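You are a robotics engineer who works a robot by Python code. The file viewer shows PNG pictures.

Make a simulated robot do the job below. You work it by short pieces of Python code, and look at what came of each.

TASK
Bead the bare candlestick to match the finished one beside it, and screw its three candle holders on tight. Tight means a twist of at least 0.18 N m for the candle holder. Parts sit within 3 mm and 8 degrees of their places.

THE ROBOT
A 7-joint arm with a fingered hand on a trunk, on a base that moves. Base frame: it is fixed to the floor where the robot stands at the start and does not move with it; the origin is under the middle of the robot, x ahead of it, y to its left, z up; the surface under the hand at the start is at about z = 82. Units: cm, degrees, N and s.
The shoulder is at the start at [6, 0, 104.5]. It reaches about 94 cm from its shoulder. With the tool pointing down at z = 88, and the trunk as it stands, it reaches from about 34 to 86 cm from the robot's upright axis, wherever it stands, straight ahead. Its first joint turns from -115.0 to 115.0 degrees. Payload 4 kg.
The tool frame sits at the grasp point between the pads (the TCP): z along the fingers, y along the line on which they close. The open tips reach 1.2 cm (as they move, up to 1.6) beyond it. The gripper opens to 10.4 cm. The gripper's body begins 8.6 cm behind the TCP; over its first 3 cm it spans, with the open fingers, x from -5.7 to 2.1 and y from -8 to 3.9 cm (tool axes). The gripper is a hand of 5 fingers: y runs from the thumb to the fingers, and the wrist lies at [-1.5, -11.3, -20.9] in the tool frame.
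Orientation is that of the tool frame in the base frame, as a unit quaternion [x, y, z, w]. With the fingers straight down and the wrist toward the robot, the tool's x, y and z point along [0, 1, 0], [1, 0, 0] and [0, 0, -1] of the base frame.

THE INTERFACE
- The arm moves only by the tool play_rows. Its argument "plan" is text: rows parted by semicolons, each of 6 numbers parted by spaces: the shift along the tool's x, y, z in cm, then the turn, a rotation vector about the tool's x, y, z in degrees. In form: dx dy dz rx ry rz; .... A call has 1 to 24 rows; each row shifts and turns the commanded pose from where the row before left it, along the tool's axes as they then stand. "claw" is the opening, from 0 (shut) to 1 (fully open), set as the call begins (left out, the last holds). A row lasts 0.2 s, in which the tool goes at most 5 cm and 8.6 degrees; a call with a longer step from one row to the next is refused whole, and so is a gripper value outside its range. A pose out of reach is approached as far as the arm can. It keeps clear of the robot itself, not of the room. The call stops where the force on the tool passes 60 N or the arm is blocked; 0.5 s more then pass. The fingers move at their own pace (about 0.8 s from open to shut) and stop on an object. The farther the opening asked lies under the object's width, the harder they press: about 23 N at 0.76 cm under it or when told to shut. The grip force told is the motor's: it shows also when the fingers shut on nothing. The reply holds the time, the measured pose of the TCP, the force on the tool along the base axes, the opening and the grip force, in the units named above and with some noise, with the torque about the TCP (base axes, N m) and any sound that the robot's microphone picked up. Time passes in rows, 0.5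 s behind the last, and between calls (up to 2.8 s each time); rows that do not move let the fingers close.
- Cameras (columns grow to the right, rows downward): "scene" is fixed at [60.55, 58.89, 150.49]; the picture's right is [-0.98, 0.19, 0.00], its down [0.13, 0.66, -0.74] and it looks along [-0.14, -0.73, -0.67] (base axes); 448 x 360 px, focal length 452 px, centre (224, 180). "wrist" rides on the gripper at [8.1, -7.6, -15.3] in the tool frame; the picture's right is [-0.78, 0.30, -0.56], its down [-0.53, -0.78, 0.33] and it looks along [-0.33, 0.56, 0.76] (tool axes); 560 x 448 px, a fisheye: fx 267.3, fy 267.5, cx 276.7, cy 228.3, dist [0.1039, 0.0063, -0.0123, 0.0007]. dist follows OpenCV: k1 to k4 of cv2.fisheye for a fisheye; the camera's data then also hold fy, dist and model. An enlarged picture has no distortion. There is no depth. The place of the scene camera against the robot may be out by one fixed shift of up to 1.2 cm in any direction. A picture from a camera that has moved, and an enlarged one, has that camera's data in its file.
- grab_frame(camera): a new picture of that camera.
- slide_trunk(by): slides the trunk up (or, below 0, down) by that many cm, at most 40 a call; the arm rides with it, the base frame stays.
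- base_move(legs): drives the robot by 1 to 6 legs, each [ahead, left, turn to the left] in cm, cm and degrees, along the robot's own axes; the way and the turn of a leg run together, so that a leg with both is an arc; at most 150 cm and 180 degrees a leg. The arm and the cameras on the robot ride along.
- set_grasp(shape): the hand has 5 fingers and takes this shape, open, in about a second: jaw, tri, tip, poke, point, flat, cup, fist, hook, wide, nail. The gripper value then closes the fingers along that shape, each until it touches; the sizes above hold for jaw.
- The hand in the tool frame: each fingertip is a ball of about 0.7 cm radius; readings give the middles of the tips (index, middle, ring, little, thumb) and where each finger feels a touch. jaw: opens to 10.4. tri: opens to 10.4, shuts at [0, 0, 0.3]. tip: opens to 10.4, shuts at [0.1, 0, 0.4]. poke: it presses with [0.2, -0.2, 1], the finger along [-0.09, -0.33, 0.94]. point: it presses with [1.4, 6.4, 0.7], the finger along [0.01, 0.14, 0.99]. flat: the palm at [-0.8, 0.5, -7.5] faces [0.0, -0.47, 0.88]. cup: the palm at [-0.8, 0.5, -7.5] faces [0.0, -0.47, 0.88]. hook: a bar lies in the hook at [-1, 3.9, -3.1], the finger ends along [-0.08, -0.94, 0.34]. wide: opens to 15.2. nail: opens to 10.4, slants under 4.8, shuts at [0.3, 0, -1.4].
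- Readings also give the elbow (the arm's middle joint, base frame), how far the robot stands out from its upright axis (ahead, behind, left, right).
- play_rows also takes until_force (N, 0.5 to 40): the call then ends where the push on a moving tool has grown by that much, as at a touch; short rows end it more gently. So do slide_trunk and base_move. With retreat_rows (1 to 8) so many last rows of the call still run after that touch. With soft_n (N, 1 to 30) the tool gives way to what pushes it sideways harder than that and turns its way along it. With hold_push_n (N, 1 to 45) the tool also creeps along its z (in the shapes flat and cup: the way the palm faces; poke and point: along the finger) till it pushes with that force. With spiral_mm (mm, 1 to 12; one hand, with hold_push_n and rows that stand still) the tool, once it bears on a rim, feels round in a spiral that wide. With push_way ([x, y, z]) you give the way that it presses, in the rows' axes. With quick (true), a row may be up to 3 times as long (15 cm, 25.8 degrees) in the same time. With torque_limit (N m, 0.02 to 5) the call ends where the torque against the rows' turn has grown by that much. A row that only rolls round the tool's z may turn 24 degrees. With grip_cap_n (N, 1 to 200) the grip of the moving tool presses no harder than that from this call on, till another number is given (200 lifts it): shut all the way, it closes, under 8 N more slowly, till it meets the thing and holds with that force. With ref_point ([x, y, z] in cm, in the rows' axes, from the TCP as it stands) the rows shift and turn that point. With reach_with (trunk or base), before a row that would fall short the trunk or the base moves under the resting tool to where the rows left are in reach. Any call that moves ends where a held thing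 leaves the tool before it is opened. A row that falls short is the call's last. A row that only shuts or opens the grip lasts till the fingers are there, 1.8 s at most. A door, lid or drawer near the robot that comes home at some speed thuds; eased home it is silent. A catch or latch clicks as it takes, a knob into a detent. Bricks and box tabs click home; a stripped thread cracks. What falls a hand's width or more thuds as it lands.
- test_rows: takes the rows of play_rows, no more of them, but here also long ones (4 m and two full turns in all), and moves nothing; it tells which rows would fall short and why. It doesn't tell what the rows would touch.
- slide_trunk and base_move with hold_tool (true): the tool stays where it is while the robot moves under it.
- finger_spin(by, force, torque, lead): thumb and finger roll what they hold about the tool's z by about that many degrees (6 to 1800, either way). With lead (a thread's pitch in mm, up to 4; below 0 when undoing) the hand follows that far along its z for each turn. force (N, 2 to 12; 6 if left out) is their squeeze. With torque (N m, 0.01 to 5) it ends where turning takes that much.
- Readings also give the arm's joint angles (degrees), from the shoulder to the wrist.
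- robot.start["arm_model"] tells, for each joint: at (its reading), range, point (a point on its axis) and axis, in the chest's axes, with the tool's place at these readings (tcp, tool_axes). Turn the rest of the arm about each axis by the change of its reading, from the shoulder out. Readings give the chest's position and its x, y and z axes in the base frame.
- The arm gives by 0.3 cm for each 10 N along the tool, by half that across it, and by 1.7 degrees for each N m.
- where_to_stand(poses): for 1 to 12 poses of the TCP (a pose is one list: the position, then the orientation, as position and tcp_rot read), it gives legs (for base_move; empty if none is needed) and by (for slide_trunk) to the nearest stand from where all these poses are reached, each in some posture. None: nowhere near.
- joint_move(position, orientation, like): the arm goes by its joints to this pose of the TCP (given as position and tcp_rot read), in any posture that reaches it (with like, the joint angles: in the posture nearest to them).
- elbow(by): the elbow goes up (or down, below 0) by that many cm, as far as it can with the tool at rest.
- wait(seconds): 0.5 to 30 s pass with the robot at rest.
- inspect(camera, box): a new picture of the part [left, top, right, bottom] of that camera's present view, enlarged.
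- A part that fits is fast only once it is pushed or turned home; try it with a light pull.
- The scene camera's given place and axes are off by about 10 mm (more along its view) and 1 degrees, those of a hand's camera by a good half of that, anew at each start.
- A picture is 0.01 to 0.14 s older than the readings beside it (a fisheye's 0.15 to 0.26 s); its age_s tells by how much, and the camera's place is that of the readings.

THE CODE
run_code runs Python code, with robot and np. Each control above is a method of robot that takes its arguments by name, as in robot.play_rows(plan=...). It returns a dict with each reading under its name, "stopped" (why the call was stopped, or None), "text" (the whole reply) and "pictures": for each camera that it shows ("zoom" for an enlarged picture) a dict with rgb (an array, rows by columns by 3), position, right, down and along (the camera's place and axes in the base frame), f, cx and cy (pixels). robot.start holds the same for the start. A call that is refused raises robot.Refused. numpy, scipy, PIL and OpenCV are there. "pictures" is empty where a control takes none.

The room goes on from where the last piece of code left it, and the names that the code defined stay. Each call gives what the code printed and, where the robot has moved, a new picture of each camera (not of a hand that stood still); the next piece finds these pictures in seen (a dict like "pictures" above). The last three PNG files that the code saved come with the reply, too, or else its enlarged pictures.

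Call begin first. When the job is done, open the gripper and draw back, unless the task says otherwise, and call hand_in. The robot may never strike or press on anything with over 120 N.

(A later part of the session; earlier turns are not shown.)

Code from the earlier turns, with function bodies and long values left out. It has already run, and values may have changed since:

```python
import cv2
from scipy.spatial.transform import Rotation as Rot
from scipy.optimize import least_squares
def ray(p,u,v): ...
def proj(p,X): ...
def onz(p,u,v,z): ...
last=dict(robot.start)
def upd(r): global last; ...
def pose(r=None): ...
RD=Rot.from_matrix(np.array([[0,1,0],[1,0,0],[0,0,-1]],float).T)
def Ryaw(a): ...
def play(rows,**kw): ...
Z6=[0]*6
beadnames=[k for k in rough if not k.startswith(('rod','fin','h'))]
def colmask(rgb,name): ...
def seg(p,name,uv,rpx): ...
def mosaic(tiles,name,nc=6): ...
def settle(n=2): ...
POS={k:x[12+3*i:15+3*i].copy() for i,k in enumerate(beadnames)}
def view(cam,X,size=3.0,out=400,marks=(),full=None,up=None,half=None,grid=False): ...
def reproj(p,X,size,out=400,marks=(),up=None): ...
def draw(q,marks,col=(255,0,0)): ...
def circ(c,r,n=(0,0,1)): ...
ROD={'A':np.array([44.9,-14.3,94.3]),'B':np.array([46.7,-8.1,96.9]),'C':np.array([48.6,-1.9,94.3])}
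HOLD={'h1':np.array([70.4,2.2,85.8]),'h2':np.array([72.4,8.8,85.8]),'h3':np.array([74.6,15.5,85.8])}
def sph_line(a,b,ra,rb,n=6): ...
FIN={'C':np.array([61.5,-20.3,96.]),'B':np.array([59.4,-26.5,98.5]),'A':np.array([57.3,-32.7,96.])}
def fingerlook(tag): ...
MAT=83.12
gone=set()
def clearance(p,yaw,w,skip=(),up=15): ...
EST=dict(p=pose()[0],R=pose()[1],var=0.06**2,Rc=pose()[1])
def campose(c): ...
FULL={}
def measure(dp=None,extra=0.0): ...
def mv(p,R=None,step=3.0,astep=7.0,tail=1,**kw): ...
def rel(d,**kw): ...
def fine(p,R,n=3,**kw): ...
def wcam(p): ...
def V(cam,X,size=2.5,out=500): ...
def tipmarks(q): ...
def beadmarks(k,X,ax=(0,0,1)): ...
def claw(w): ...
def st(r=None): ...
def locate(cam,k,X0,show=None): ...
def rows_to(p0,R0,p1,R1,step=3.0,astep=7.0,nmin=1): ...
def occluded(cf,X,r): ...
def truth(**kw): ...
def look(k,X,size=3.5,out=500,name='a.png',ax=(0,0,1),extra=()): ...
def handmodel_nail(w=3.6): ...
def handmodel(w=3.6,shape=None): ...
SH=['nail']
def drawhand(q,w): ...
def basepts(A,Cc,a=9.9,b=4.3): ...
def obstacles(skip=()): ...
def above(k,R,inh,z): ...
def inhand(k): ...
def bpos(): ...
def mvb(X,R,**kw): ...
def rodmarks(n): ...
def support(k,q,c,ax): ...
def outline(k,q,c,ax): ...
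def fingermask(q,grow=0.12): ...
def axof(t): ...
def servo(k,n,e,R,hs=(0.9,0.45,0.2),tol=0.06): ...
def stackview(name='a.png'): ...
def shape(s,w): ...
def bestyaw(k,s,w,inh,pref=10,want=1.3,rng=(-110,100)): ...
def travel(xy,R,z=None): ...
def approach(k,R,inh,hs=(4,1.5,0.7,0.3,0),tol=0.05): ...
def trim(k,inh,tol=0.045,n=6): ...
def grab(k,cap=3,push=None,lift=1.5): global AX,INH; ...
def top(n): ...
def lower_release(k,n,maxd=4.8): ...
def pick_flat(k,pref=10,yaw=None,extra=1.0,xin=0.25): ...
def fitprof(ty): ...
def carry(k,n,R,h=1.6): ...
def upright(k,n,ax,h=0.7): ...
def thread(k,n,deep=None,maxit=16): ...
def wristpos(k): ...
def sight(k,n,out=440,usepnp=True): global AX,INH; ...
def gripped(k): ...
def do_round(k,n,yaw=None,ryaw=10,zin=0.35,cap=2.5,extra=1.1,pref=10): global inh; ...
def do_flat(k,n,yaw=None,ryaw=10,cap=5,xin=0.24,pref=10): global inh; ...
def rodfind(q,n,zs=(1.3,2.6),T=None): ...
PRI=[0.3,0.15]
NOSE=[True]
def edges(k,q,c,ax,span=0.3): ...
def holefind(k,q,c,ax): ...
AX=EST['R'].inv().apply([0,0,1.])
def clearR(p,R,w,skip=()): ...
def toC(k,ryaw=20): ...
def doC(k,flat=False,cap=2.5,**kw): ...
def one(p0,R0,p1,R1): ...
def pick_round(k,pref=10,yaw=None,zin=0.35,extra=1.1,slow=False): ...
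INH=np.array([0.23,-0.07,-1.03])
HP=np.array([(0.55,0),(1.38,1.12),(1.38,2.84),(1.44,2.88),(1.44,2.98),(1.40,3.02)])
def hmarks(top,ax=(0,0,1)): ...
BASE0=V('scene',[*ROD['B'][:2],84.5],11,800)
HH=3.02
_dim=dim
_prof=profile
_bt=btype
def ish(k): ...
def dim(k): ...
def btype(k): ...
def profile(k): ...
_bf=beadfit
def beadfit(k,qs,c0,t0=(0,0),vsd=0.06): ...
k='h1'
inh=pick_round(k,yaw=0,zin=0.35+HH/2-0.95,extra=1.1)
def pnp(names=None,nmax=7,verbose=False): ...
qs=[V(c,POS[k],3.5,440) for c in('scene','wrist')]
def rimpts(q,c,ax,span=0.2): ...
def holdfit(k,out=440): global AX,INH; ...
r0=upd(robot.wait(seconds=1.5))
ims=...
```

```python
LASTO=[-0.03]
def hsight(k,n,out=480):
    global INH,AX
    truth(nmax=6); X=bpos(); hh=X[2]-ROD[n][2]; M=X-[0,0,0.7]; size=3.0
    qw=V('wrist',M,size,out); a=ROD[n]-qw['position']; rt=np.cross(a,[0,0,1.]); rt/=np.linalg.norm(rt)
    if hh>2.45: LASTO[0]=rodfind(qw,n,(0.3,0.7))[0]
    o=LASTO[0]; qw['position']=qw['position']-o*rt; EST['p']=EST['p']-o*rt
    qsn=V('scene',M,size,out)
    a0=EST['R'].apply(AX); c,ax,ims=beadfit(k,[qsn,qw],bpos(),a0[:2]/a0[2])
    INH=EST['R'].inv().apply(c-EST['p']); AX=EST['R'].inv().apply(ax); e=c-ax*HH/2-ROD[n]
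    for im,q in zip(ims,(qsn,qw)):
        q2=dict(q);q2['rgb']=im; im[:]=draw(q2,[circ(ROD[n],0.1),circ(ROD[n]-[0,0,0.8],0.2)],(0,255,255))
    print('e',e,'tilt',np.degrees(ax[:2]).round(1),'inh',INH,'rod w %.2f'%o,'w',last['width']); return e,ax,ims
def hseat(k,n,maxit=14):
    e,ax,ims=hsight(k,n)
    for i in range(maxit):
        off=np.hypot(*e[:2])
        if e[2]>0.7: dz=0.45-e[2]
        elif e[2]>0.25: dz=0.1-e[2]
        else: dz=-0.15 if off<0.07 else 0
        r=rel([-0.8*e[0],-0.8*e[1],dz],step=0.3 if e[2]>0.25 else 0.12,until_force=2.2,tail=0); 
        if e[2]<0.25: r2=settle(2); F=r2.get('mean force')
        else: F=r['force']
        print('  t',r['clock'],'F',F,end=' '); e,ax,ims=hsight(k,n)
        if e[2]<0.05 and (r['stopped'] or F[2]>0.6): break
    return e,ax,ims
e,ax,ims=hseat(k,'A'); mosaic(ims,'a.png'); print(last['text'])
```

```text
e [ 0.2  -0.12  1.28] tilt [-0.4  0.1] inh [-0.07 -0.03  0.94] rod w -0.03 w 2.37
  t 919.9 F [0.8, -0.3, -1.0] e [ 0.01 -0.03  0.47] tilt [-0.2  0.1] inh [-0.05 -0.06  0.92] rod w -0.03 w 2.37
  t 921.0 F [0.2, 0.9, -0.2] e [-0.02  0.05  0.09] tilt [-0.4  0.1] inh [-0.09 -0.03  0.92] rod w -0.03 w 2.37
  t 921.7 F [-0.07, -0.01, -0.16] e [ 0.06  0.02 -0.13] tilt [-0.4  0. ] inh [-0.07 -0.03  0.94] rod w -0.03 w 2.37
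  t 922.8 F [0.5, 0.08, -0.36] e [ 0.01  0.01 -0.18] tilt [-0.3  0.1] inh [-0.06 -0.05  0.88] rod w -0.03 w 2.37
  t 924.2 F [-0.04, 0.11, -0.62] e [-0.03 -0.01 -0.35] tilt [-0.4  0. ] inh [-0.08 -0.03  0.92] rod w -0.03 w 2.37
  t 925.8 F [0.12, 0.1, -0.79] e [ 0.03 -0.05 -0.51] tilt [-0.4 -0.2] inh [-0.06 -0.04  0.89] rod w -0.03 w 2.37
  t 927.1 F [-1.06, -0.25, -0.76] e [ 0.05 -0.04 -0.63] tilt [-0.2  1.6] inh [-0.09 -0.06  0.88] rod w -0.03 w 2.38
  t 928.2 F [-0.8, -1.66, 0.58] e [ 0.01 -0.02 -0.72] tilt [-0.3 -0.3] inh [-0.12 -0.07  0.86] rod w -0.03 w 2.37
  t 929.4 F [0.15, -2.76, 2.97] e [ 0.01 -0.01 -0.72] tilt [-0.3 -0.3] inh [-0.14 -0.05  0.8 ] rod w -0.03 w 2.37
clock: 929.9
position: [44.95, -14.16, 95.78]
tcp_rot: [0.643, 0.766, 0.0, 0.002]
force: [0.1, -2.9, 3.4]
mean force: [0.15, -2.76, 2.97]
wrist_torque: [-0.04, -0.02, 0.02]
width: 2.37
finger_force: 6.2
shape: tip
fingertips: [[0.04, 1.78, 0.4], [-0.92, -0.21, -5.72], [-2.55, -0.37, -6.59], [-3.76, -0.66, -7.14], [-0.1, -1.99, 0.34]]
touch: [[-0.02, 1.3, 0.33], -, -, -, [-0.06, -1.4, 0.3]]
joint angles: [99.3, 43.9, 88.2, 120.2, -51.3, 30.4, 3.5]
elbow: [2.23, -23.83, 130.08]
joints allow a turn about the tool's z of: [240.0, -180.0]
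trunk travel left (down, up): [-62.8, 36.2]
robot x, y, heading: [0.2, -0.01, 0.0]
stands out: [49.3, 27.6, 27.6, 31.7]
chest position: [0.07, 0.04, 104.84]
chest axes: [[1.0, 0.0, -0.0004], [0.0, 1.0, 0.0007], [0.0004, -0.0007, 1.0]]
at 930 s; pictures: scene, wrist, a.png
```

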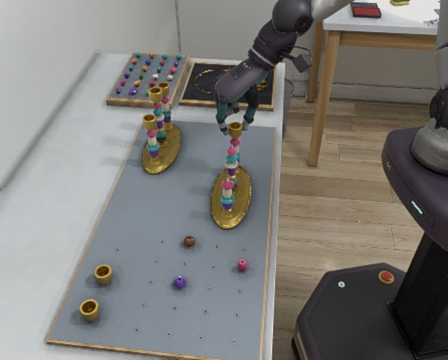

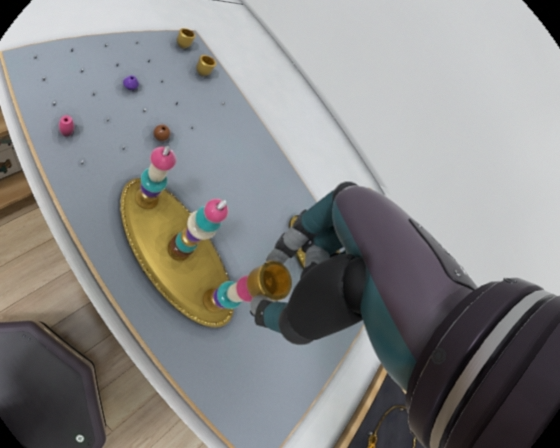

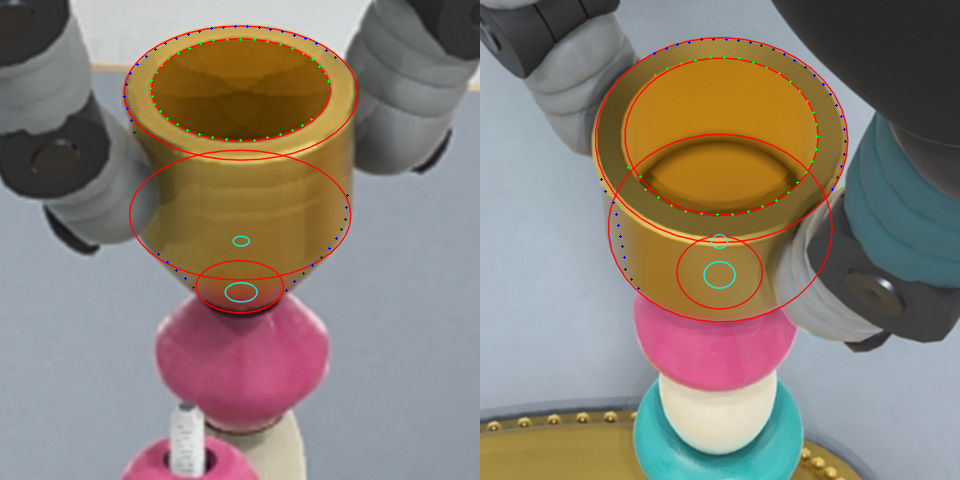

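```python
r=play([Z6]*2,claw=claw(3.4)); measure(np.zeros(3))
def hfit(n,out=480,z0=None):
    """holder standing on rod n"""
    truth(nmax=6); X=np.array([*ROD[n][:2],z0 or ROD[n][2]-0.75+HH/2]); qs=[V(c,X-[0,0,0.7],3.0,out) for c in('scene','wrist')]
    qs=[q for q in qs]; c,ax,ims=beadfit('h1',qs,X); e=c-ax*HH/2-ROD[n]
    print('holder e',e.round(3),'tilt',np.degrees(ax[:2]).round(1),'in hand',EST['R'].inv().apply(c-EST['p'])); return c,ax,ims
c,ax,ims=hfit('A')
def centre(c,zin=0.92,tol=0.05,n=5,rod='A'):
    for i in range(n):
        e=EST['R'].inv().apply(c-EST['p'])-[-0.02,-0.06,zin]
        if np.abs(e[:2]).max()<tol and abs(e[2])<0.12: break
        rel(0.7*EST['R'].apply(e),step=0.3,until_force=3); c,ax,ims=hfit(rod)
    return c
c=centre(c)
r=upd(robot.finger_spin(by=180,force=5,torque=0.05,lead=0.7)); print(r['text']); measure()
c,ax,ims2=hfit('A'); mosaic(ims+ims2,'a.png',2)
```

```text
holder e [ 0.02  0.04 -0.68] tilt [-0.2 -0.2] in hand [-0.11 -0.09  0.76]
holder e [ 0.01  0.03 -0.68] tilt [-0.1 -0.2] in hand [-0.09 -0.05  0.76]
holder e [ 0.02  0.03 -0.68] tilt [-0.2 -0.2] in hand [-0.08  0.03  0.7 ]
holder e [ 0.02  0.04 -0.68] tilt [-0.2 -0.2] in hand [-0.11 -0.08  0.84]
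holder e [ 0.01  0.03 -0.68] tilt [-0.1 -0.2] in hand [-0.12 -0.13  0.92]
holder e [ 0.02  0.04 -0.67] tilt [-0.2 -0.2] in hand [ 0.06 -0.06  0.96]
clock: 950.7
position: [44.88, -14.33, 95.93]
tcp_rot: [0.642, 0.766, 0.0, 0.002]
force: [0.5, -0.2, 0.0]
mean force: [0.37, -0.14, 0.1]
wrist_torque: [0.02, -0.02, -0.01]
width: 2.69
finger_force: 0.1
shape: tip
fingertips: [[0.75, 2.1, 0.44], [-0.81, -0.37, -5.02], [-2.5, -0.61, -5.68], [-3.66, -0.72, -6.34], [-0.75, -2.2, 0.3]]
joint angles: [99.6, 44.2, 88.6, 119.9, -50.8, 31.0, 2.8]
elbow: [1.72, -24.36, 129.81]
trunk travel left (down, up): [-62.8, 36.2]
robot x, y, heading: [0.2, -0.01, 0.0]
stands out: [49.4, 27.6, 27.6, 31.8]
chest position: [0.09, 0.06, 104.84]
chest axes: [[1.0, 0.0, -0.0006], [0.0, 1.0, 0.0005], [0.0006, -0.0005, 1.0]]
fingers rolled: 181.0
strokes: 6
holder e [ 0.03  0.04 -0.73] tilt [-0.5 -0.3] in hand [ 0.05 -0.02  1.01]
at 951 s; pictures: scene, wrist, a.png
```

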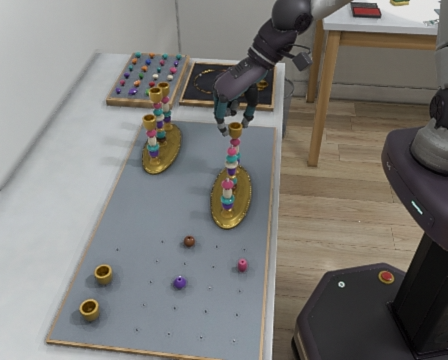

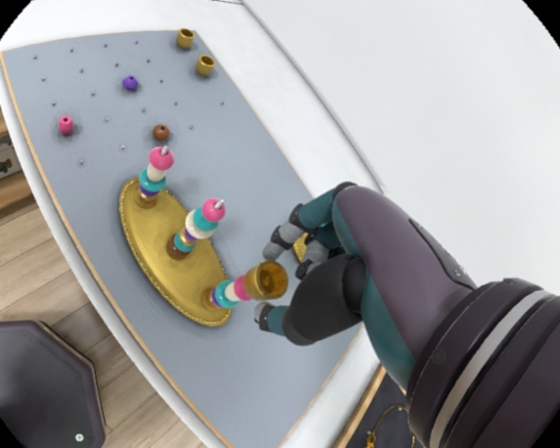

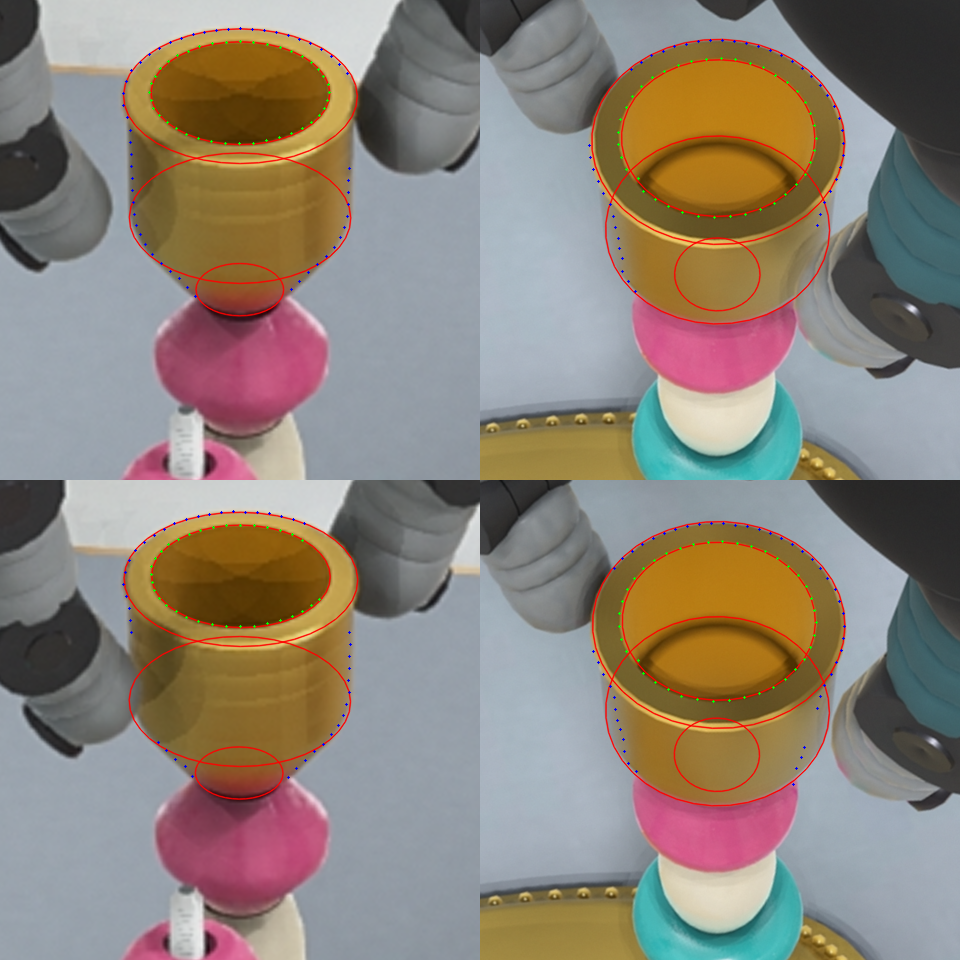

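```python
def spin(n,**kw):
    r=upd(robot.finger_spin(**kw)); measure()
    print(r['clock'],[l for l in r['text'].split('\n') if not l.startswith(('clock','position','tcp_rot','shape','finger_force','joint','elbow','trunk','robot x','stands','chest','fingertips'))]); return hfit(n)
c,ax,ims=spin('A',by=360,force=6,torque=0.06,lead=1.0); mosaic(ims,'a.png',2)
```

```text
973.3 ['force: [0.1, 0.3, -0.4]', 'mean force: [0.0, -0.27, -0.08]', 'wrist_torque: [0.03, 0.02, -0.02]', 'width: 2.36', 'fingers rolled: 360.0', 'strokes: 10']
holder e [ 0.02  0.05 -0.82] tilt [-0.5 -0.3] in hand [0.05 0.01 1.01]
at 973 s; pictures: scene, wrist, a.png
```

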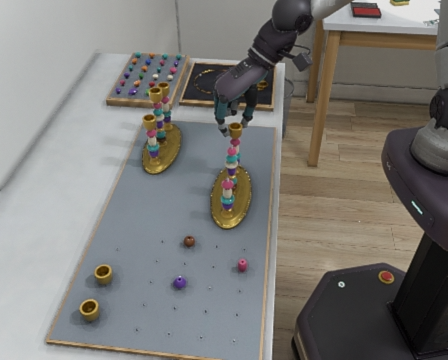

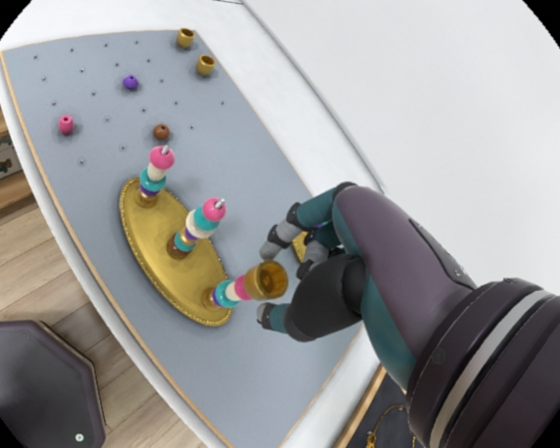

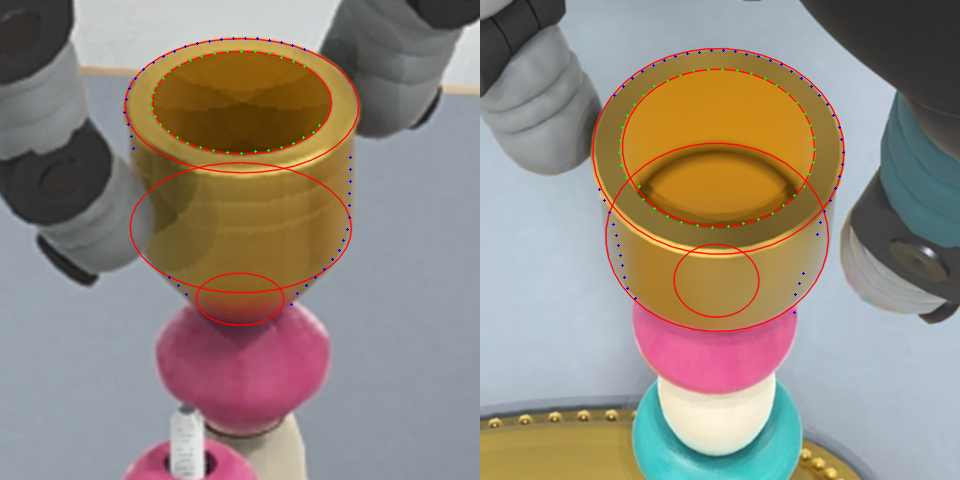

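```python
c,ax,ims=spin('A',by=360,force=7,torque=0.06,lead=1.0); mosaic(ims,'a.png',2)
```

```text
992.4 ['force: [-0.5, 0.0, 0.2]', 'mean force: [-0.84, 0.13, 0.05]', 'wrist_torque: [0.01, 0.03, 0.02]', 'width: 3.18', 'fingers rolled: 344.0', 'strokes: 8', 'stopped: the twist at the wrist rose to the torque asked for']
holder e [-0.02  0.04 -0.91] tilt [ 0.  -0.2] in hand [ 0.08 -0.01  1.03]
at 992 s; pictures: scene, wrist, a.png
```

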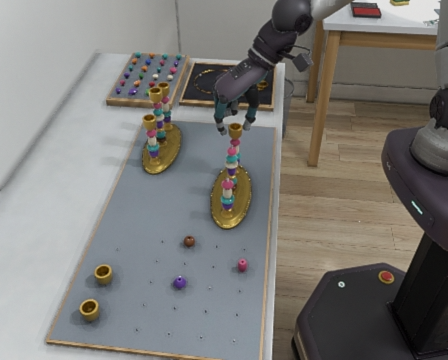

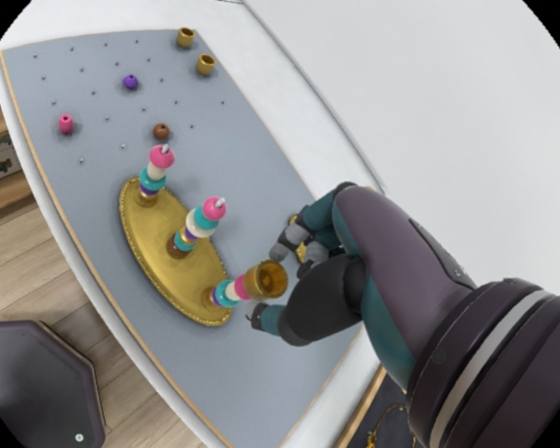

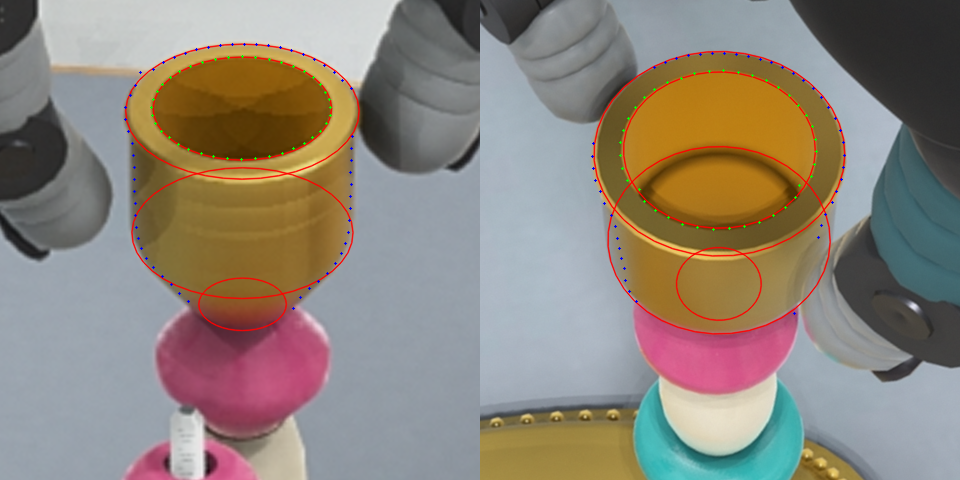

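```python
c=centre(c,zin=0.92,tol=0.05)
def tq(n=5):
    T=[];F=[]
    for i in range(n):
        r=play([Z6]); T.append(r['wrist_torque']); F.append(r['force'])
    return np.mean(T,0),np.mean(F,0)
T0,F0=tq(8); print('zero',T0.round(3),F0)
r=play([Z6]*2,claw=0,grip_cap_n=22); print(r['width'],r['finger_force'],r['touch']); T,F=tq(3); print((T-T0).round(3),F)
ang=0
for i in range(8):
    r=play([[0,0,0,0,0,1.5]]*2,torque_limit=0.15); ang+=3; T,F=tq(3); print(ang,(T-T0).round(3),F,r['finger_force'],r['width'],last['fingertips'][0],last['fingertips'][4],[l for l in r['text'].split('\n') if 'sound' in l or 'crack' in l])
    if abs(T[2]-T0[2])>0.2 or np.hypot(*F[:2])>5: break
measure(); c,ax,ims=hfit('A'); mosaic(ims,'a.png',2)
```

```text
holder e [-0.01  0.04 -0.91] tilt [-0.  -0.2] in hand [ 0.04 -0.09  0.97]
holder e [-0.02  0.05 -0.91] tilt [ 0.1 -0.2] in hand [ 0.04 -0.09  0.96]
holder e [-0.02  0.03 -0.91] tilt [-0.  -0.2] in hand [-0.04 -0.09  0.92]
zero [-0.01  0.01  0.01] [0.11 0.3  0.14]
2.13 21.9 [[0.08, 1.37, 0.41], None, None, None, [-0.02, -1.34, 0.29]]
[ 0.   -0.02 -0.02] [-1.5  -2.6   0.23]
3 [0.01 0.01 0.03] [-2.37 -1.6  -0.73] 22.3 2.14 [0.16, 1.75, 0.35] [-0.03, -1.9, 0.28] []
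6 [ 0.01 -0.01  0.01] [-0.3  -2.97  0.3 ] 21.9 2.08 [0.03, 1.68, 0.4] [0.12, -1.86, 0.29] []
9 [0.02 0.   0.02] [ 0.17 -2.43  0.3 ] 22.2 2.06 [0.03, 1.68, 0.4] [0.03, -1.9, 0.3] []
12 [ 0.03 -0.01  0.03] [-1.77  0.07  1.07] 21.5 2.05 [0.03, 1.68, 0.4] [0.03, -1.9, 0.3] []
15 [0.02 0.01 0.04] [-1.5   0.67 -0.37] 22.0 2.05 [0.03, 1.68, 0.4] [0.03, -1.9, 0.3] []
18 [0.04 0.03 0.04] [-1.87  0.53  0.7 ] 22.5 2.05 [0.03, 1.68, 0.4] [0.03, -1.9, 0.3] []
21 [ 0.   -0.01  0.06] [ 0.53 -0.9   0.13] 22.4 2.05 [0.03, 1.68, 0.4] [-0.13, -1.87, 0.26] []
24 [ 0.04 -0.01  0.05] [ 0.87 -1.    0.33] 22.2 2.05 [0.03, 1.68, 0.4] [-0.13, -1.87, 0.26] []
holder e [-0.02 -0.01 -0.96] tilt [ 0.1 -0. ] in hand [-0.13  0.04  1.  ]
at 1014 s; pictures: scene, wrist, a.png
```

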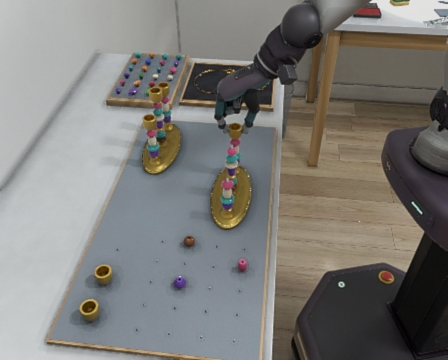

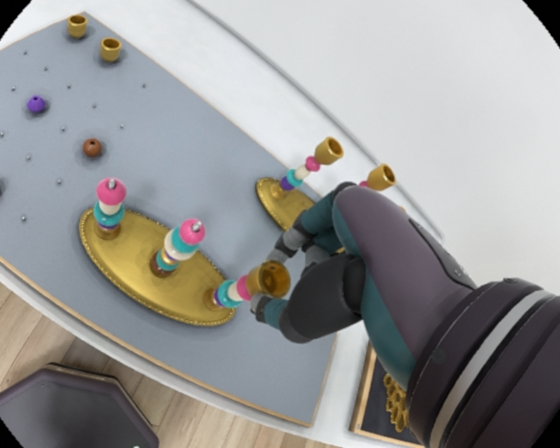

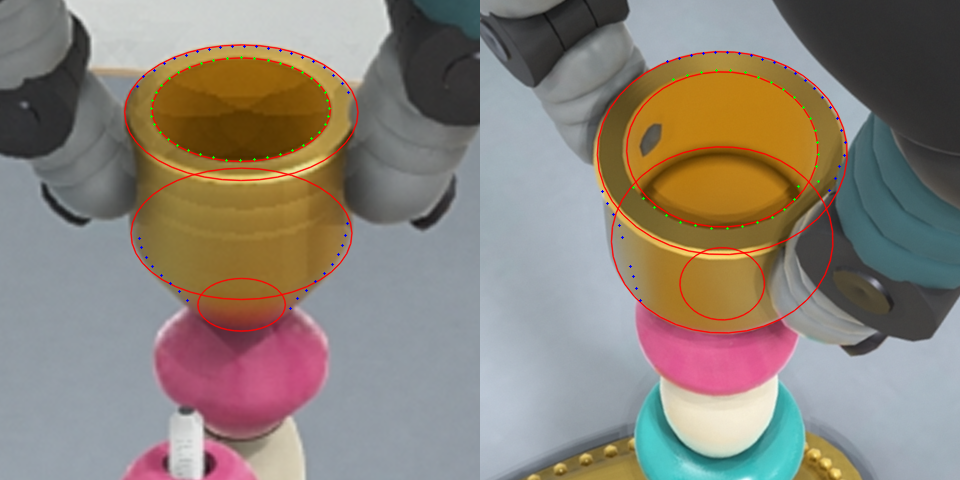

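```python
def yawnow(): return float((pose()[1]*RD.inv()).as_rotvec(degrees=True)[2])
def crank(nsteps,stepdeg=6,goal=0.23):
    global ang
    for i in range(nsteps):
        r=play([[0,0,0,0,0,stepdeg/3]]*3,torque_limit=0.15); ang+=stepdeg; T,F=tq(3)
        print(ang,'yaw %.0f'%yawnow(),'Tz now %.2f mean %.3f'%(r['wrist_torque'][2]-T0[2],T[2]-T0[2]),F,r['finger_force'],r['width'],last['fingertips'][0],last['fingertips'][4],[l for l in r['text'].split('\n') if 'sound' in l or 'crack' in l or 'heard' in l])
        if T[2]-T0[2]>goal or np.hypot(*F[:2])>5 or r['stopped']: break
    measure()
crank(8)
c,ax,ims=hfit('A'); q=V('scene',[*ROD['B'][:2],84.5],11,800); d=np.abs(q['rgb'].astype(int)-BASE0['rgb']).clip(0,85).astype(np.uint8)*3
mosaic([cv2.resize(q['rgb'],(480,480)),cv2.resize(d,(480,480))]+ims,'a.png',4)
```

```text
30 yaw -20 Tz now 0.03 mean 0.031 [-1.77 -2.63  2.2 ] 22.2 2.13 [0.22, 1.72, 0.48] [-0.01, -1.97, 0.32] []
36 yaw -26 Tz now 0.06 mean 0.078 [-1.87 -5.03 -0.03] 21.8 2.13 [0.22, 1.72, 0.48] [0.2, -1.93, 0.35] []
holder e [-0.02  0.01 -0.95] tilt [ 0.3 -0.1] in hand [ 0.07 -0.02  0.98]
at 1019 s; pictures: scene, wrist, a.png
```

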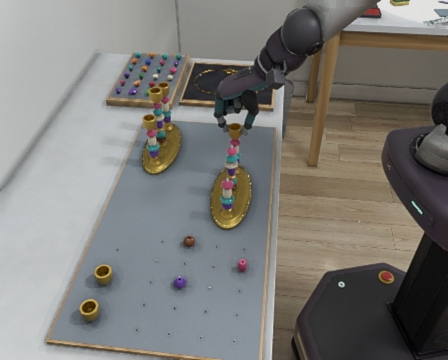

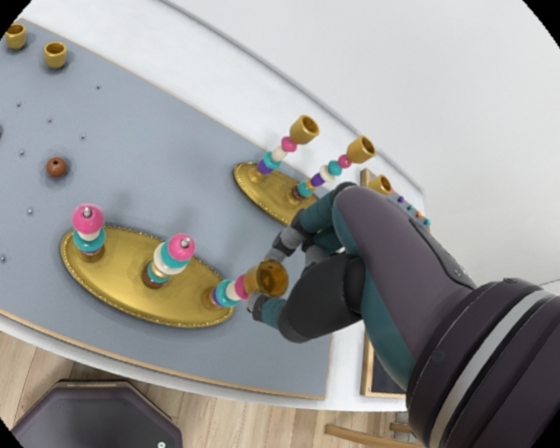

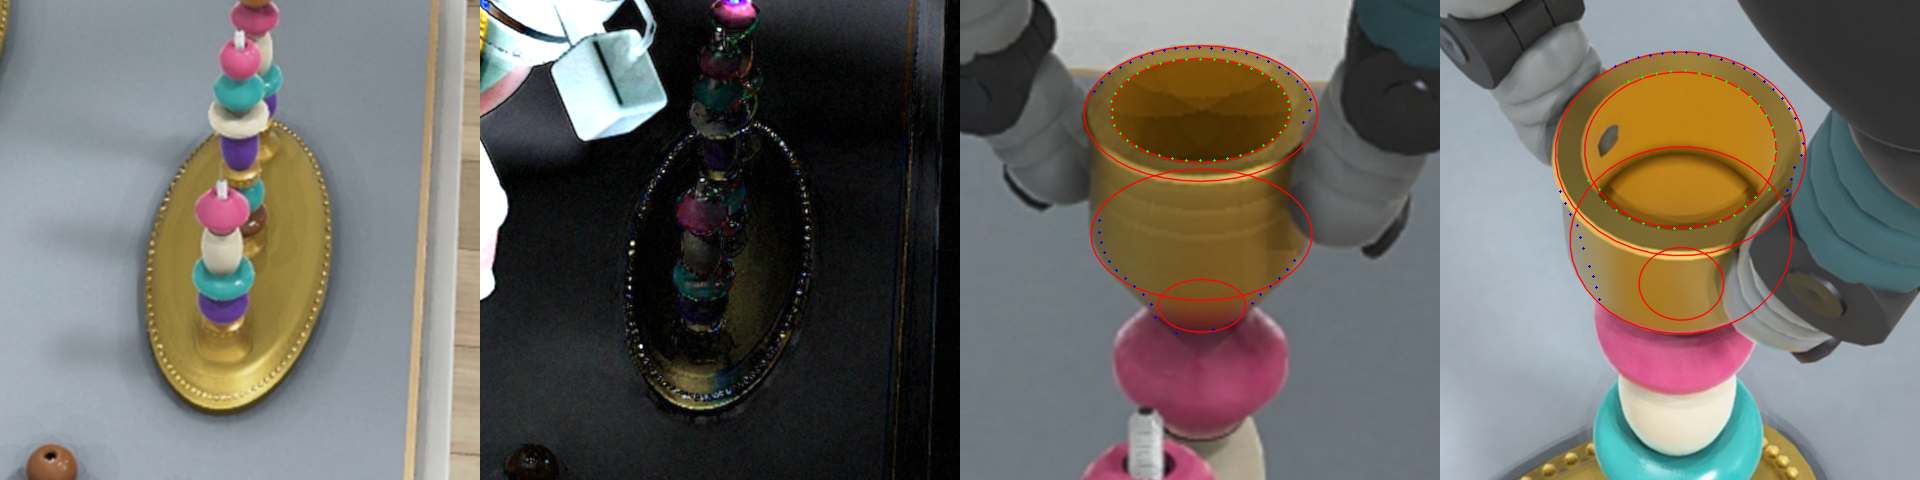

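```python
def crank(nsteps,stepdeg=6,goal=0.23,ymin=-80):
    global ang
    T,F=tq(2)
    for i in range(nsteps):
        Fl=F-F0; d=np.clip(0.016*Fl*[1,1,0.6],-0.08,0.08); dt=pose()[1].inv().apply(d)
        s=stepdeg if np.hypot(*Fl[:2])<4 else 0
        r=play([[*(dt/3),0,0,s/3]]*3,**(dict(torque_limit=0.15) if s else {})); ang+=s; T,F=tq(3)
        print(ang,'yaw %.0f'%yawnow(),'Tz now %.2f mean %.3f'%(r['wrist_torque'][2]-T0[2],T[2]-T0[2]),F,r['finger_force'],r['width'],last['fingertips'][0],last['fingertips'][4],[l for l in r['text'].split('\n') if 'sound' in l or 'crack' in l or 'heard' in l])
        if T[2]-T0[2]>goal or np.hypot(*F[:2])>7 or r['stopped'] or yawnow()<ymin: break
    measure()
crank(10); print(last['joint angles'],last['elbow'])
```

```text
36 yaw -26 Tz now 0.07 mean 0.051 [-1.1  -3.87  2.  ] 22.2 2.14 [0.22, 1.72, 0.48] [0.28, -1.93, 0.29] []
36 yaw -26 Tz now 0.03 mean 0.048 [-0.73 -3.9   1.73] 21.8 2.13 [0.22, 1.72, 0.48] [0.28, -1.93, 0.29] []
36 yaw -25 Tz now 0.05 mean 0.018 [-1.4  -1.47  0.13] 22.6 2.13 [0.22, 1.72, 0.48] [0.28, -1.93, 0.29] []
42 yaw -32 Tz now 0.04 mean 0.068 [-2.23 -0.37 -0.13] 21.7 2.16 [0.22, 1.72, 0.48] [0.16, -1.91, 0.24] []
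48 yaw -38 Tz now 0.07 mean 0.045 [0.6  1.57 0.27] 22.4 2.13 [0.22, 1.72, 0.48] [0.16, -1.91, 0.24] []
54 yaw -44 Tz now 0.07 mean 0.051 [0.7  1.27 1.8 ] 22.2 2.13 [0.22, 1.72, 0.48] [0.16, -1.91, 0.24] []
60 yaw -50 Tz now 0.04 mean 0.048 [ 0.83 -1.83  0.1 ] 21.7 2.13 [0.22, 1.72, 0.48] [0.34, -1.88, 0.3] []
66 yaw -56 Tz now 0.05 mean 0.038 [-1.87  1.7   0.3 ] 22.0 2.13 [0.22, 1.72, 0.48] [0.34, -1.88, 0.3] []
72 yaw -62 Tz now 0.05 mean 0.061 [-0.27  1.5   0.13] 21.5 2.13 [0.22, 1.72, 0.48] [0.2, -1.9, 0.29] []
78 yaw -68 Tz now 0.08 mean 0.045 [0.63 2.03 1.17] 21.4 2.14 [0.22, 1.72, 0.48] [0.2, -1.9, 0.29] []
[52.3, 15.8, 50.2, 119.6, -64.0, 51.3, 105.8] [11.67, -7.64, 138.49]
at 1039 s; pictures: scene, wrist
```

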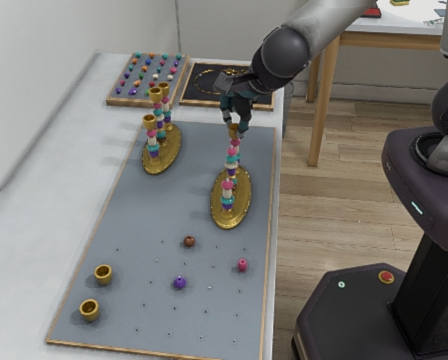

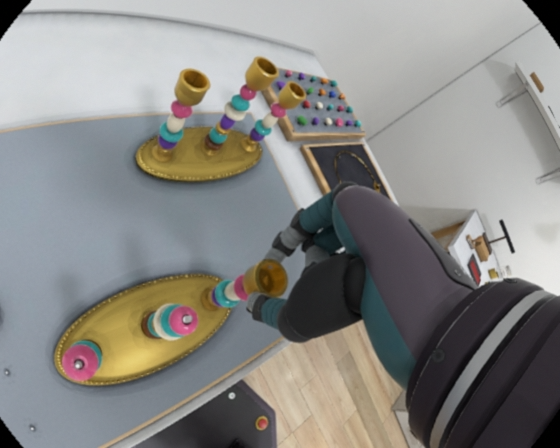

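```python
r=play([Z6]*2,claw=claw(3.6)); measure(np.zeros(3))
mv([*EST['p'][:2],102],step=1.0); mv([44,-14,103],Ryaw(-40)); truth(verbose=True)
tl=[]
for nm,X in(('finC',FIN['C']-[0,0,HH/2]),('finB',FIN['B']-[0,0,HH/2]),('myA',np.array([*ROD['A'][:2],ROD['A'][2]-0.93+HH/2]))):
    qs=[V(c,X-[0,0,0.7],3.0,400) for c in('scene','wrist')]; c,ax,ims=beadfit('h1',qs,X,vsd=0.03); print(nm,c,'bottom',c[2]-HH/2,np.degrees(ax[:2])); tl+=ims
mosaic(tl,'a.png',6)
a=V('scene',np.array([*ROD['A'][:2],92.6]),2.5,500); b=V('scene',np.array([*FIN['C'][:2],92.6]),2.5,500); mosaic([a['rgb'],b['rgb']],'b.png')
```

```text
['brownS'] res [0.] sd [0.07 0.06 0.11 0.14 0.14 0.14]
finC [ 61.74 -20.39  94.91] bottom 93.3973874154272 [-0.13 -0.4 ]
finB [ 59.77 -26.65  97.43] bottom 95.91786079204981 [ 0.08 -0.54]
myA [ 44.88 -14.22  94.74] bottom 93.23298355710054 [-0.14 -0.27]
at 1045 s; pictures: scene, wrist, b.png
```

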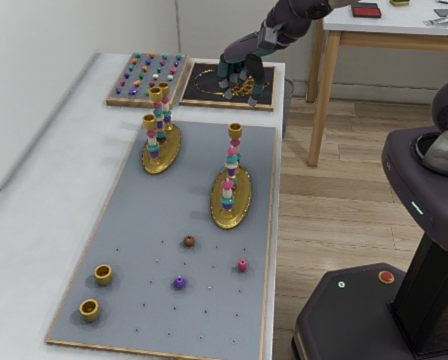

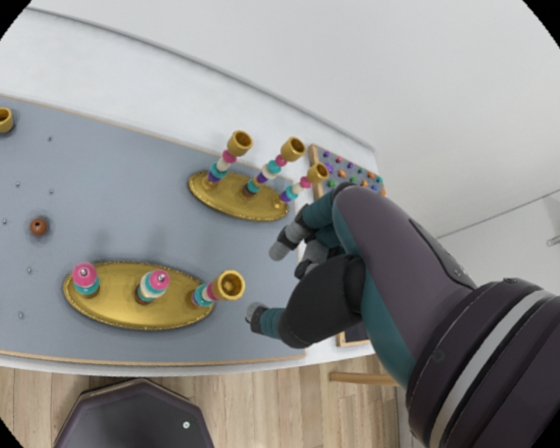

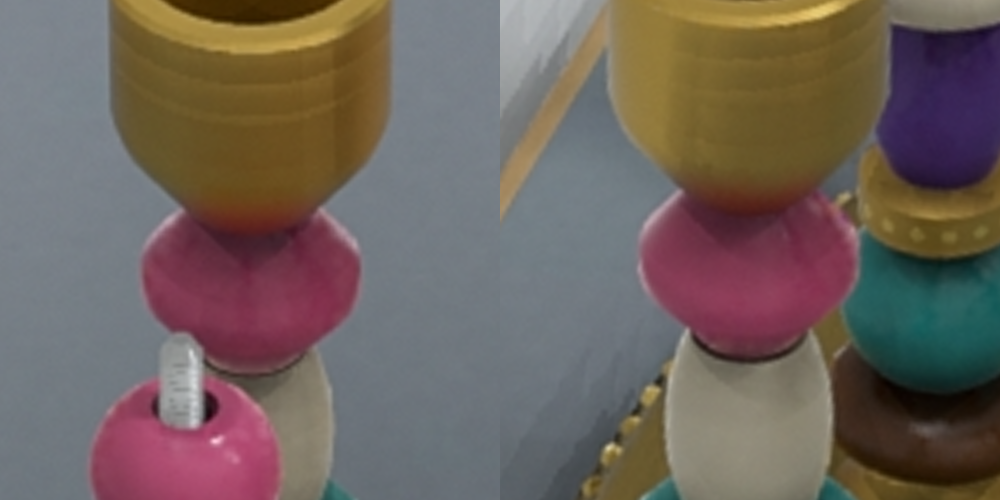

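```python
LOG=[]
STD=('clock','position','tcp_rot','force','mean force','wrist_torque','width','shape','finger_force','joint','elbow','trunk','robot x','stands','chest','fingertips','touch','stopped in row')
def upd(r):
    global last
    if 'position' in r: last=r
    ex=[l for l in r['text'].split('\n') if l and not l.startswith(STD)]
    if ex: LOG.append((r.get('clock'),ex)); print('  >>',ex)
    return r
def hz(n):
    """height of the holder from the scene camera alone, with xy fixed"""
    X=np.array([*HXY[n],ROD[n][2]-0.9+HH/2]); q=V('scene',X,2.4,600); old=list(PRI); PRI[:]=[0.1,0.002]
    c,ax,ims=beadfit('h1',[q],X); PRI[:]=old; a=X-q['position']; a/=np.linalg.norm(a); rt=np.cross(a,[0,0,1.]); rt/=np.linalg.norm(rt); up=np.cross(rt,a)
    return round(float(-0.9+(c-X)@up/up[2]),3),round(float((c-X)@rt),3)
HXY={'A':ROD['A'][:2]+[0,0.04]}
print(hz('A'))
R=Ryaw(15); T=np.array([*HXY['A'],ROD['A'][2]-0.92+HH/2+0.92]); mv(T+[0,0,6],R); mv(T+[0,0,2.5],R,step=0.8); c,ax,ims=hfit('A',z0=ROD['A'][2]-0.92+HH/2)
e=EST['R'].inv().apply(c-EST['p'])-[-0.02,-0.06,0.92]; rel(EST['R'].apply(e),step=0.5,until_force=3); c,ax,ims=hfit('A'); c=centre(c)
play([Z6],grip_cap_n=200)
c,ax,ims=spin('A',by=120,force=10,torque=0.22,lead=1.0); print(hz('A')); mosaic(ims,'a.png',2)
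```

```text
(-0.941, -0.001)
holder e [ 0.02  0.1  -0.91] tilt [-0.2 -0.2] in hand [ 0.1  -0.    3.48]
holder e [ 0.03  0.12 -0.89] tilt [-0.3 -0.2] in hand [-0.06  0.05  0.94]
holder e [ 0.02  0.11 -0.9 ] tilt [-0.2 -0.3] in hand [-0.04 -0.01  0.89]
holder e [ 0.03  0.11 -0.9 ] tilt [-0.3 -0.2] in hand [-0.   -0.09  0.87]
  >> ['fingers rolled: 109.0', 'strokes: 4', 'stopped: the twist at the wrist rose to the torque asked for']
1113.6 ['force: [-0.6, -0.5, -0.4]', 'wrist_torque: [-0.01, 0.02, 0.05]', 'width: 4.41', 'fingers rolled: 109.0', 'strokes: 4', 'stopped: the twist at the wrist rose to the torque asked for']
holder e [-0.    0.11 -0.88] tilt [ 0.6 -0.6] in hand [ 0.23 -0.38  0.72]
(-0.917, -0.013)
at 1114 s; pictures: scene, wrist, a.png
```

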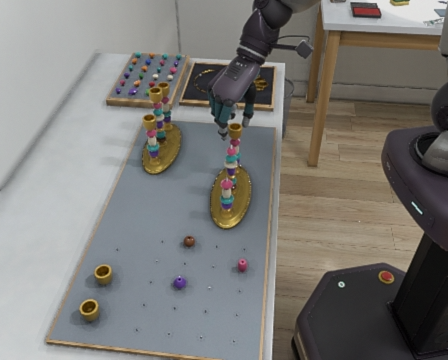

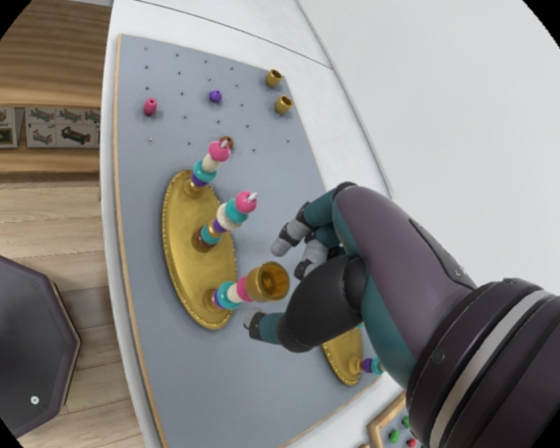

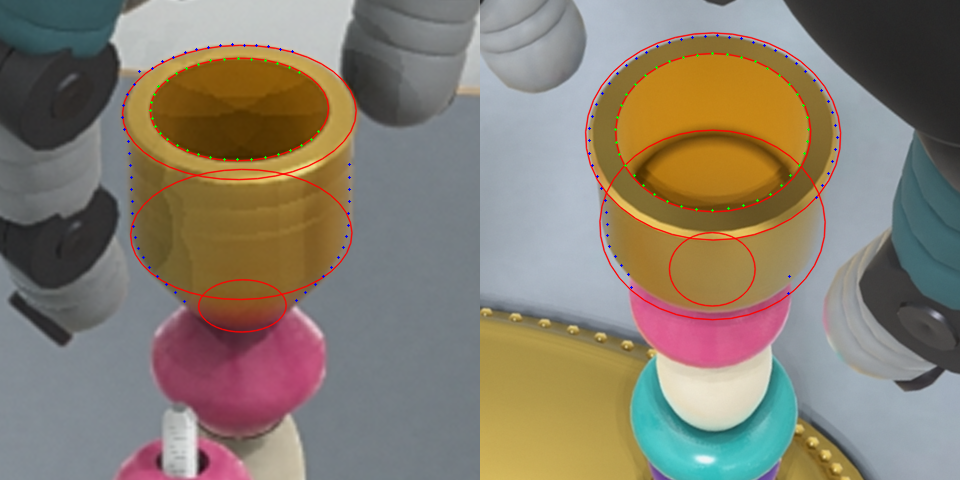

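```python
print(yawnow(),last['fingertips'])
rel([0,0,5],step=0.8,until_force=3)
def basefit(show=None):
    """shift and turn of the base against BASE0, from its rim in the scene view"""
    q=V('scene',BX,11,800); u=(RODS0['C']-RODS0['A'])[:2]; u/=np.linalg.norm(u); v=np.array([u[1],-u[0]]); c=RODS0['B'][:2]
    s=np.arange(-0.9,0.9,0.02); out=[]
    def edge(q):
        f=colmask(q['rgb'],'h1').astype(np.float32); E=[]
        for t in TT:
            p=c+9.8*np.cos(t)*u+4.2*np.sin(t)*v; n=np.cos(t)/9.8*u+np.sin(t)/4.2*v; n/=np.linalg.norm(n)
            uv=np.array([proj(q,[*(p+x*n),MAT+0.4]) for x in s],np.float32); g=cv2.remap(f,uv[None,:,0],uv[None,:,1],cv2.INTER_LINEAR)[0]
            ok=g[:10].mean()>0.15 and g[-10:].mean()<0.03; w=np.clip((g-g[-10:].mean())/(0.5*(g[:10].mean()-g[-10:].mean())),0,1)
            E.append((s[0]+0.02*w.sum() if ok else np.nan,*n,np.cross(np.r_[p-c,0],np.r_[n,0])[2]))
        return np.array(E)
    TT=np.radians(np.r_[-150:151:4]); E0,E1=edge(BASE0),edge(q); d=E1[:,0]-E0[:,0]; m=np.isfinite(d)
    x=least_squares(lambda x:(E0[m,1:]@x-d[m])/0.02,np.zeros(3),loss='cauchy').x
    print('base shift',x[:2].round(3),'turn %.2f'%np.degrees(x[2]),m.sum())
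    Rz=Rot.from_rotvec([0,0,x[2]])
    return {n:RODS0['B']+Rz.apply(RODS0[n]-RODS0['B'])+[x[0],x[1],0] for n in 'ABC'}
RODS0={n:ROD[n].copy() for n in 'ABC'}; BX=BASE0['position']+BASE0['along']*np.linalg.norm(np.array([*ROD['B'][:2],84.5])-BASE0['position'])
mv([*EST['p'][:2],103],Ryaw(10)); new=basefit(); print(new)
for n in 'ABC': ROD[n]=new[n]
for n in 'BC': q=V('scene',ROD[n]-[0,0,0.5],1.5,300); print(n,rodfind(q,n,(0.25,0.7))[0])
HXY={'A':ROD['A'][:2]+[0,0.04]}; print(hz('A'))
```

```text
35.075533779577476 [[0.04, 2.94, 0.35], [-0.92, -0.35, -4.68], [-2.43, -0.74, -5.63], [-3.66, -0.79, -6.26], [0.05, -2.99, 0.3]]
base shift [ 0.06 -0.07] turn -0.66 73
{'A': array([ 44.85, -14.37,  94.13]), 'B': array([46.91, -8.1 , 96.63]), 'C': array([48.98, -1.82, 94.11])}
B -0.014999999999999462
C 5.551115123125783e-16
(-0.95, -0.012)
at 1118 s; pictures: scene, wrist, 3887_zoom.png, 3888_zoom.png, 3889_zoom.png
```

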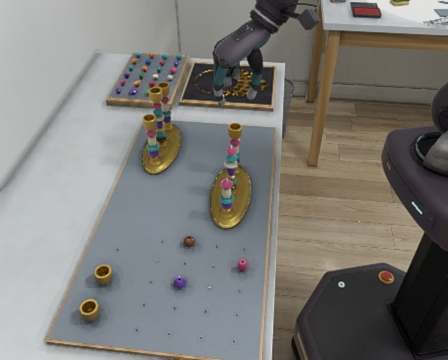

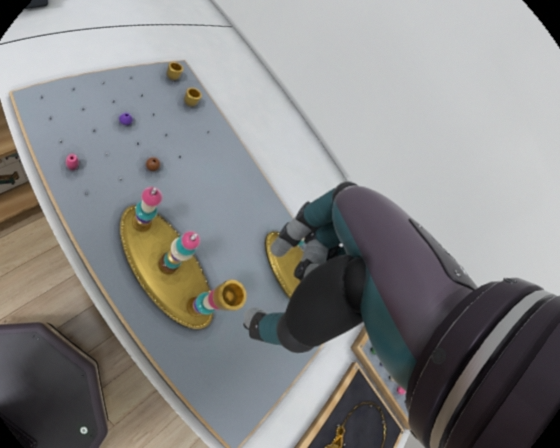

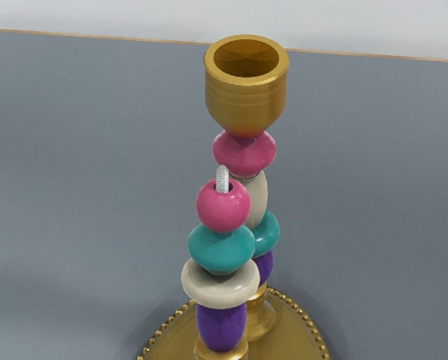

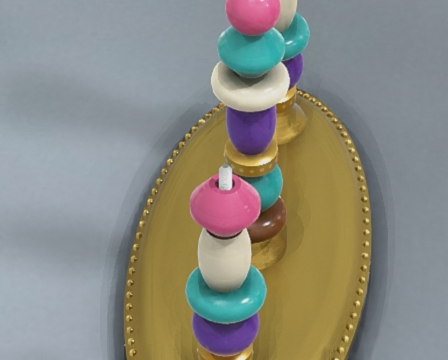

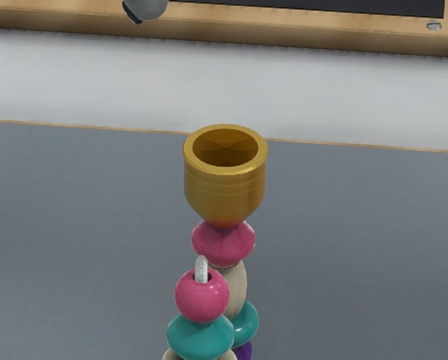

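```python
def goholder(n,yaw=15,z0=-0.93):
    R=Ryaw(yaw); T=np.array([*ROD[n][:2],ROD[n][2]+z0+HH/2+0.92]); play([Z6],claw=claw(3.9))
    if np.linalg.norm(EST['p'][:2]-T[:2])>1 : mv([*EST['p'][:2],104]); mv([*T[:2],104],R)
    mv(T+[0,0,3.0],R,step=1.0); c,ax,ims=hfit(n,z0=ROD[n][2]+z0+HH/2)
    e=EST['R'].inv().apply(c-EST['p'])-[-0.02,-0.06,0.92]; rel(EST['R'].apply(e),step=0.5,until_force=3); c,ax,ims=hfit(n,z0=ROD[n][2]+z0+HH/2); return centre(c,rod=n)
c=goholder('A',20)
T0,F0=tq(8); print('zero',T0.round(3),F0)
r=play([Z6]*2,claw=0,grip_cap_n=200); print(r['width'],r['finger_force'],r['touch']); ang=0
crank(10,stepdeg=3,goal=0.21)
```

```text
holder e [ 0.03  0.07 -0.94] tilt [-0.3 -0.4] in hand [ 0.21 -0.15  4.07]
holder e [ 0.03  0.12 -0.91] tilt [-0.2 -0.4] in hand [-0.1  -0.02  0.69]
holder e [ 0.03  0.1  -0.92] tilt [-0.2 -0.4] in hand [-0.06 -0.03  0.87]
zero [ 0.   -0.01 -0.01] [-0.04  0.06 -0.04]
1.95 22.7 [[-0.01, 1.27, 0.39], None, None, None, [-0.13, -1.54, 0.28]]
3 yaw 17 Tz now 0.10 mean 0.069 [0.67 2.1  0.77] 23.8 1.94 [0.13, 1.71, 0.4] [-0.08, -1.92, 0.29] []
6 yaw 14 Tz now 0.14 mean 0.142 [-0.2   0.53  0.13] 23.4 1.93 [0.15, 1.63, 0.37] [0.02, -1.91, 0.21] []
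9 yaw 11 Tz now 0.22 mean 0.205 [1.4  1.07 0.  ] 22.9 1.93 [0.05, 1.63, 0.39] [0.06, -1.89, 0.24] []
12 yaw 8 Tz now 0.19 mean 0.185 [1.33 1.27 0.13] 23.2 1.93 [0.11, 1.7, 0.46] [0.15, -1.9, 0.13] []
15 yaw 5 Tz now 0.22 mean 0.195 [-0.1  -0.8   0.57] 23.1 1.93 [0.08, 1.51, 0.43] [0.15, -1.9, 0.13] []
18 yaw 2 Tz now 0.20 mean 0.172 [1.17 0.33 0.23] 23.3 1.89 [0.08, 1.51, 0.43] [0.19, -1.95, 0.35] []
21 yaw -0 Tz now 0.26 mean 0.232 [0.53 1.27 0.07] 23.1 1.86 [0.08, 1.51, 0.43] [0.25, -2.02, 0.28] []
at 1143 s; pictures: scene, wrist, 3916_zoom.png, 3917_zoom.png, 3918_zoom.png
```

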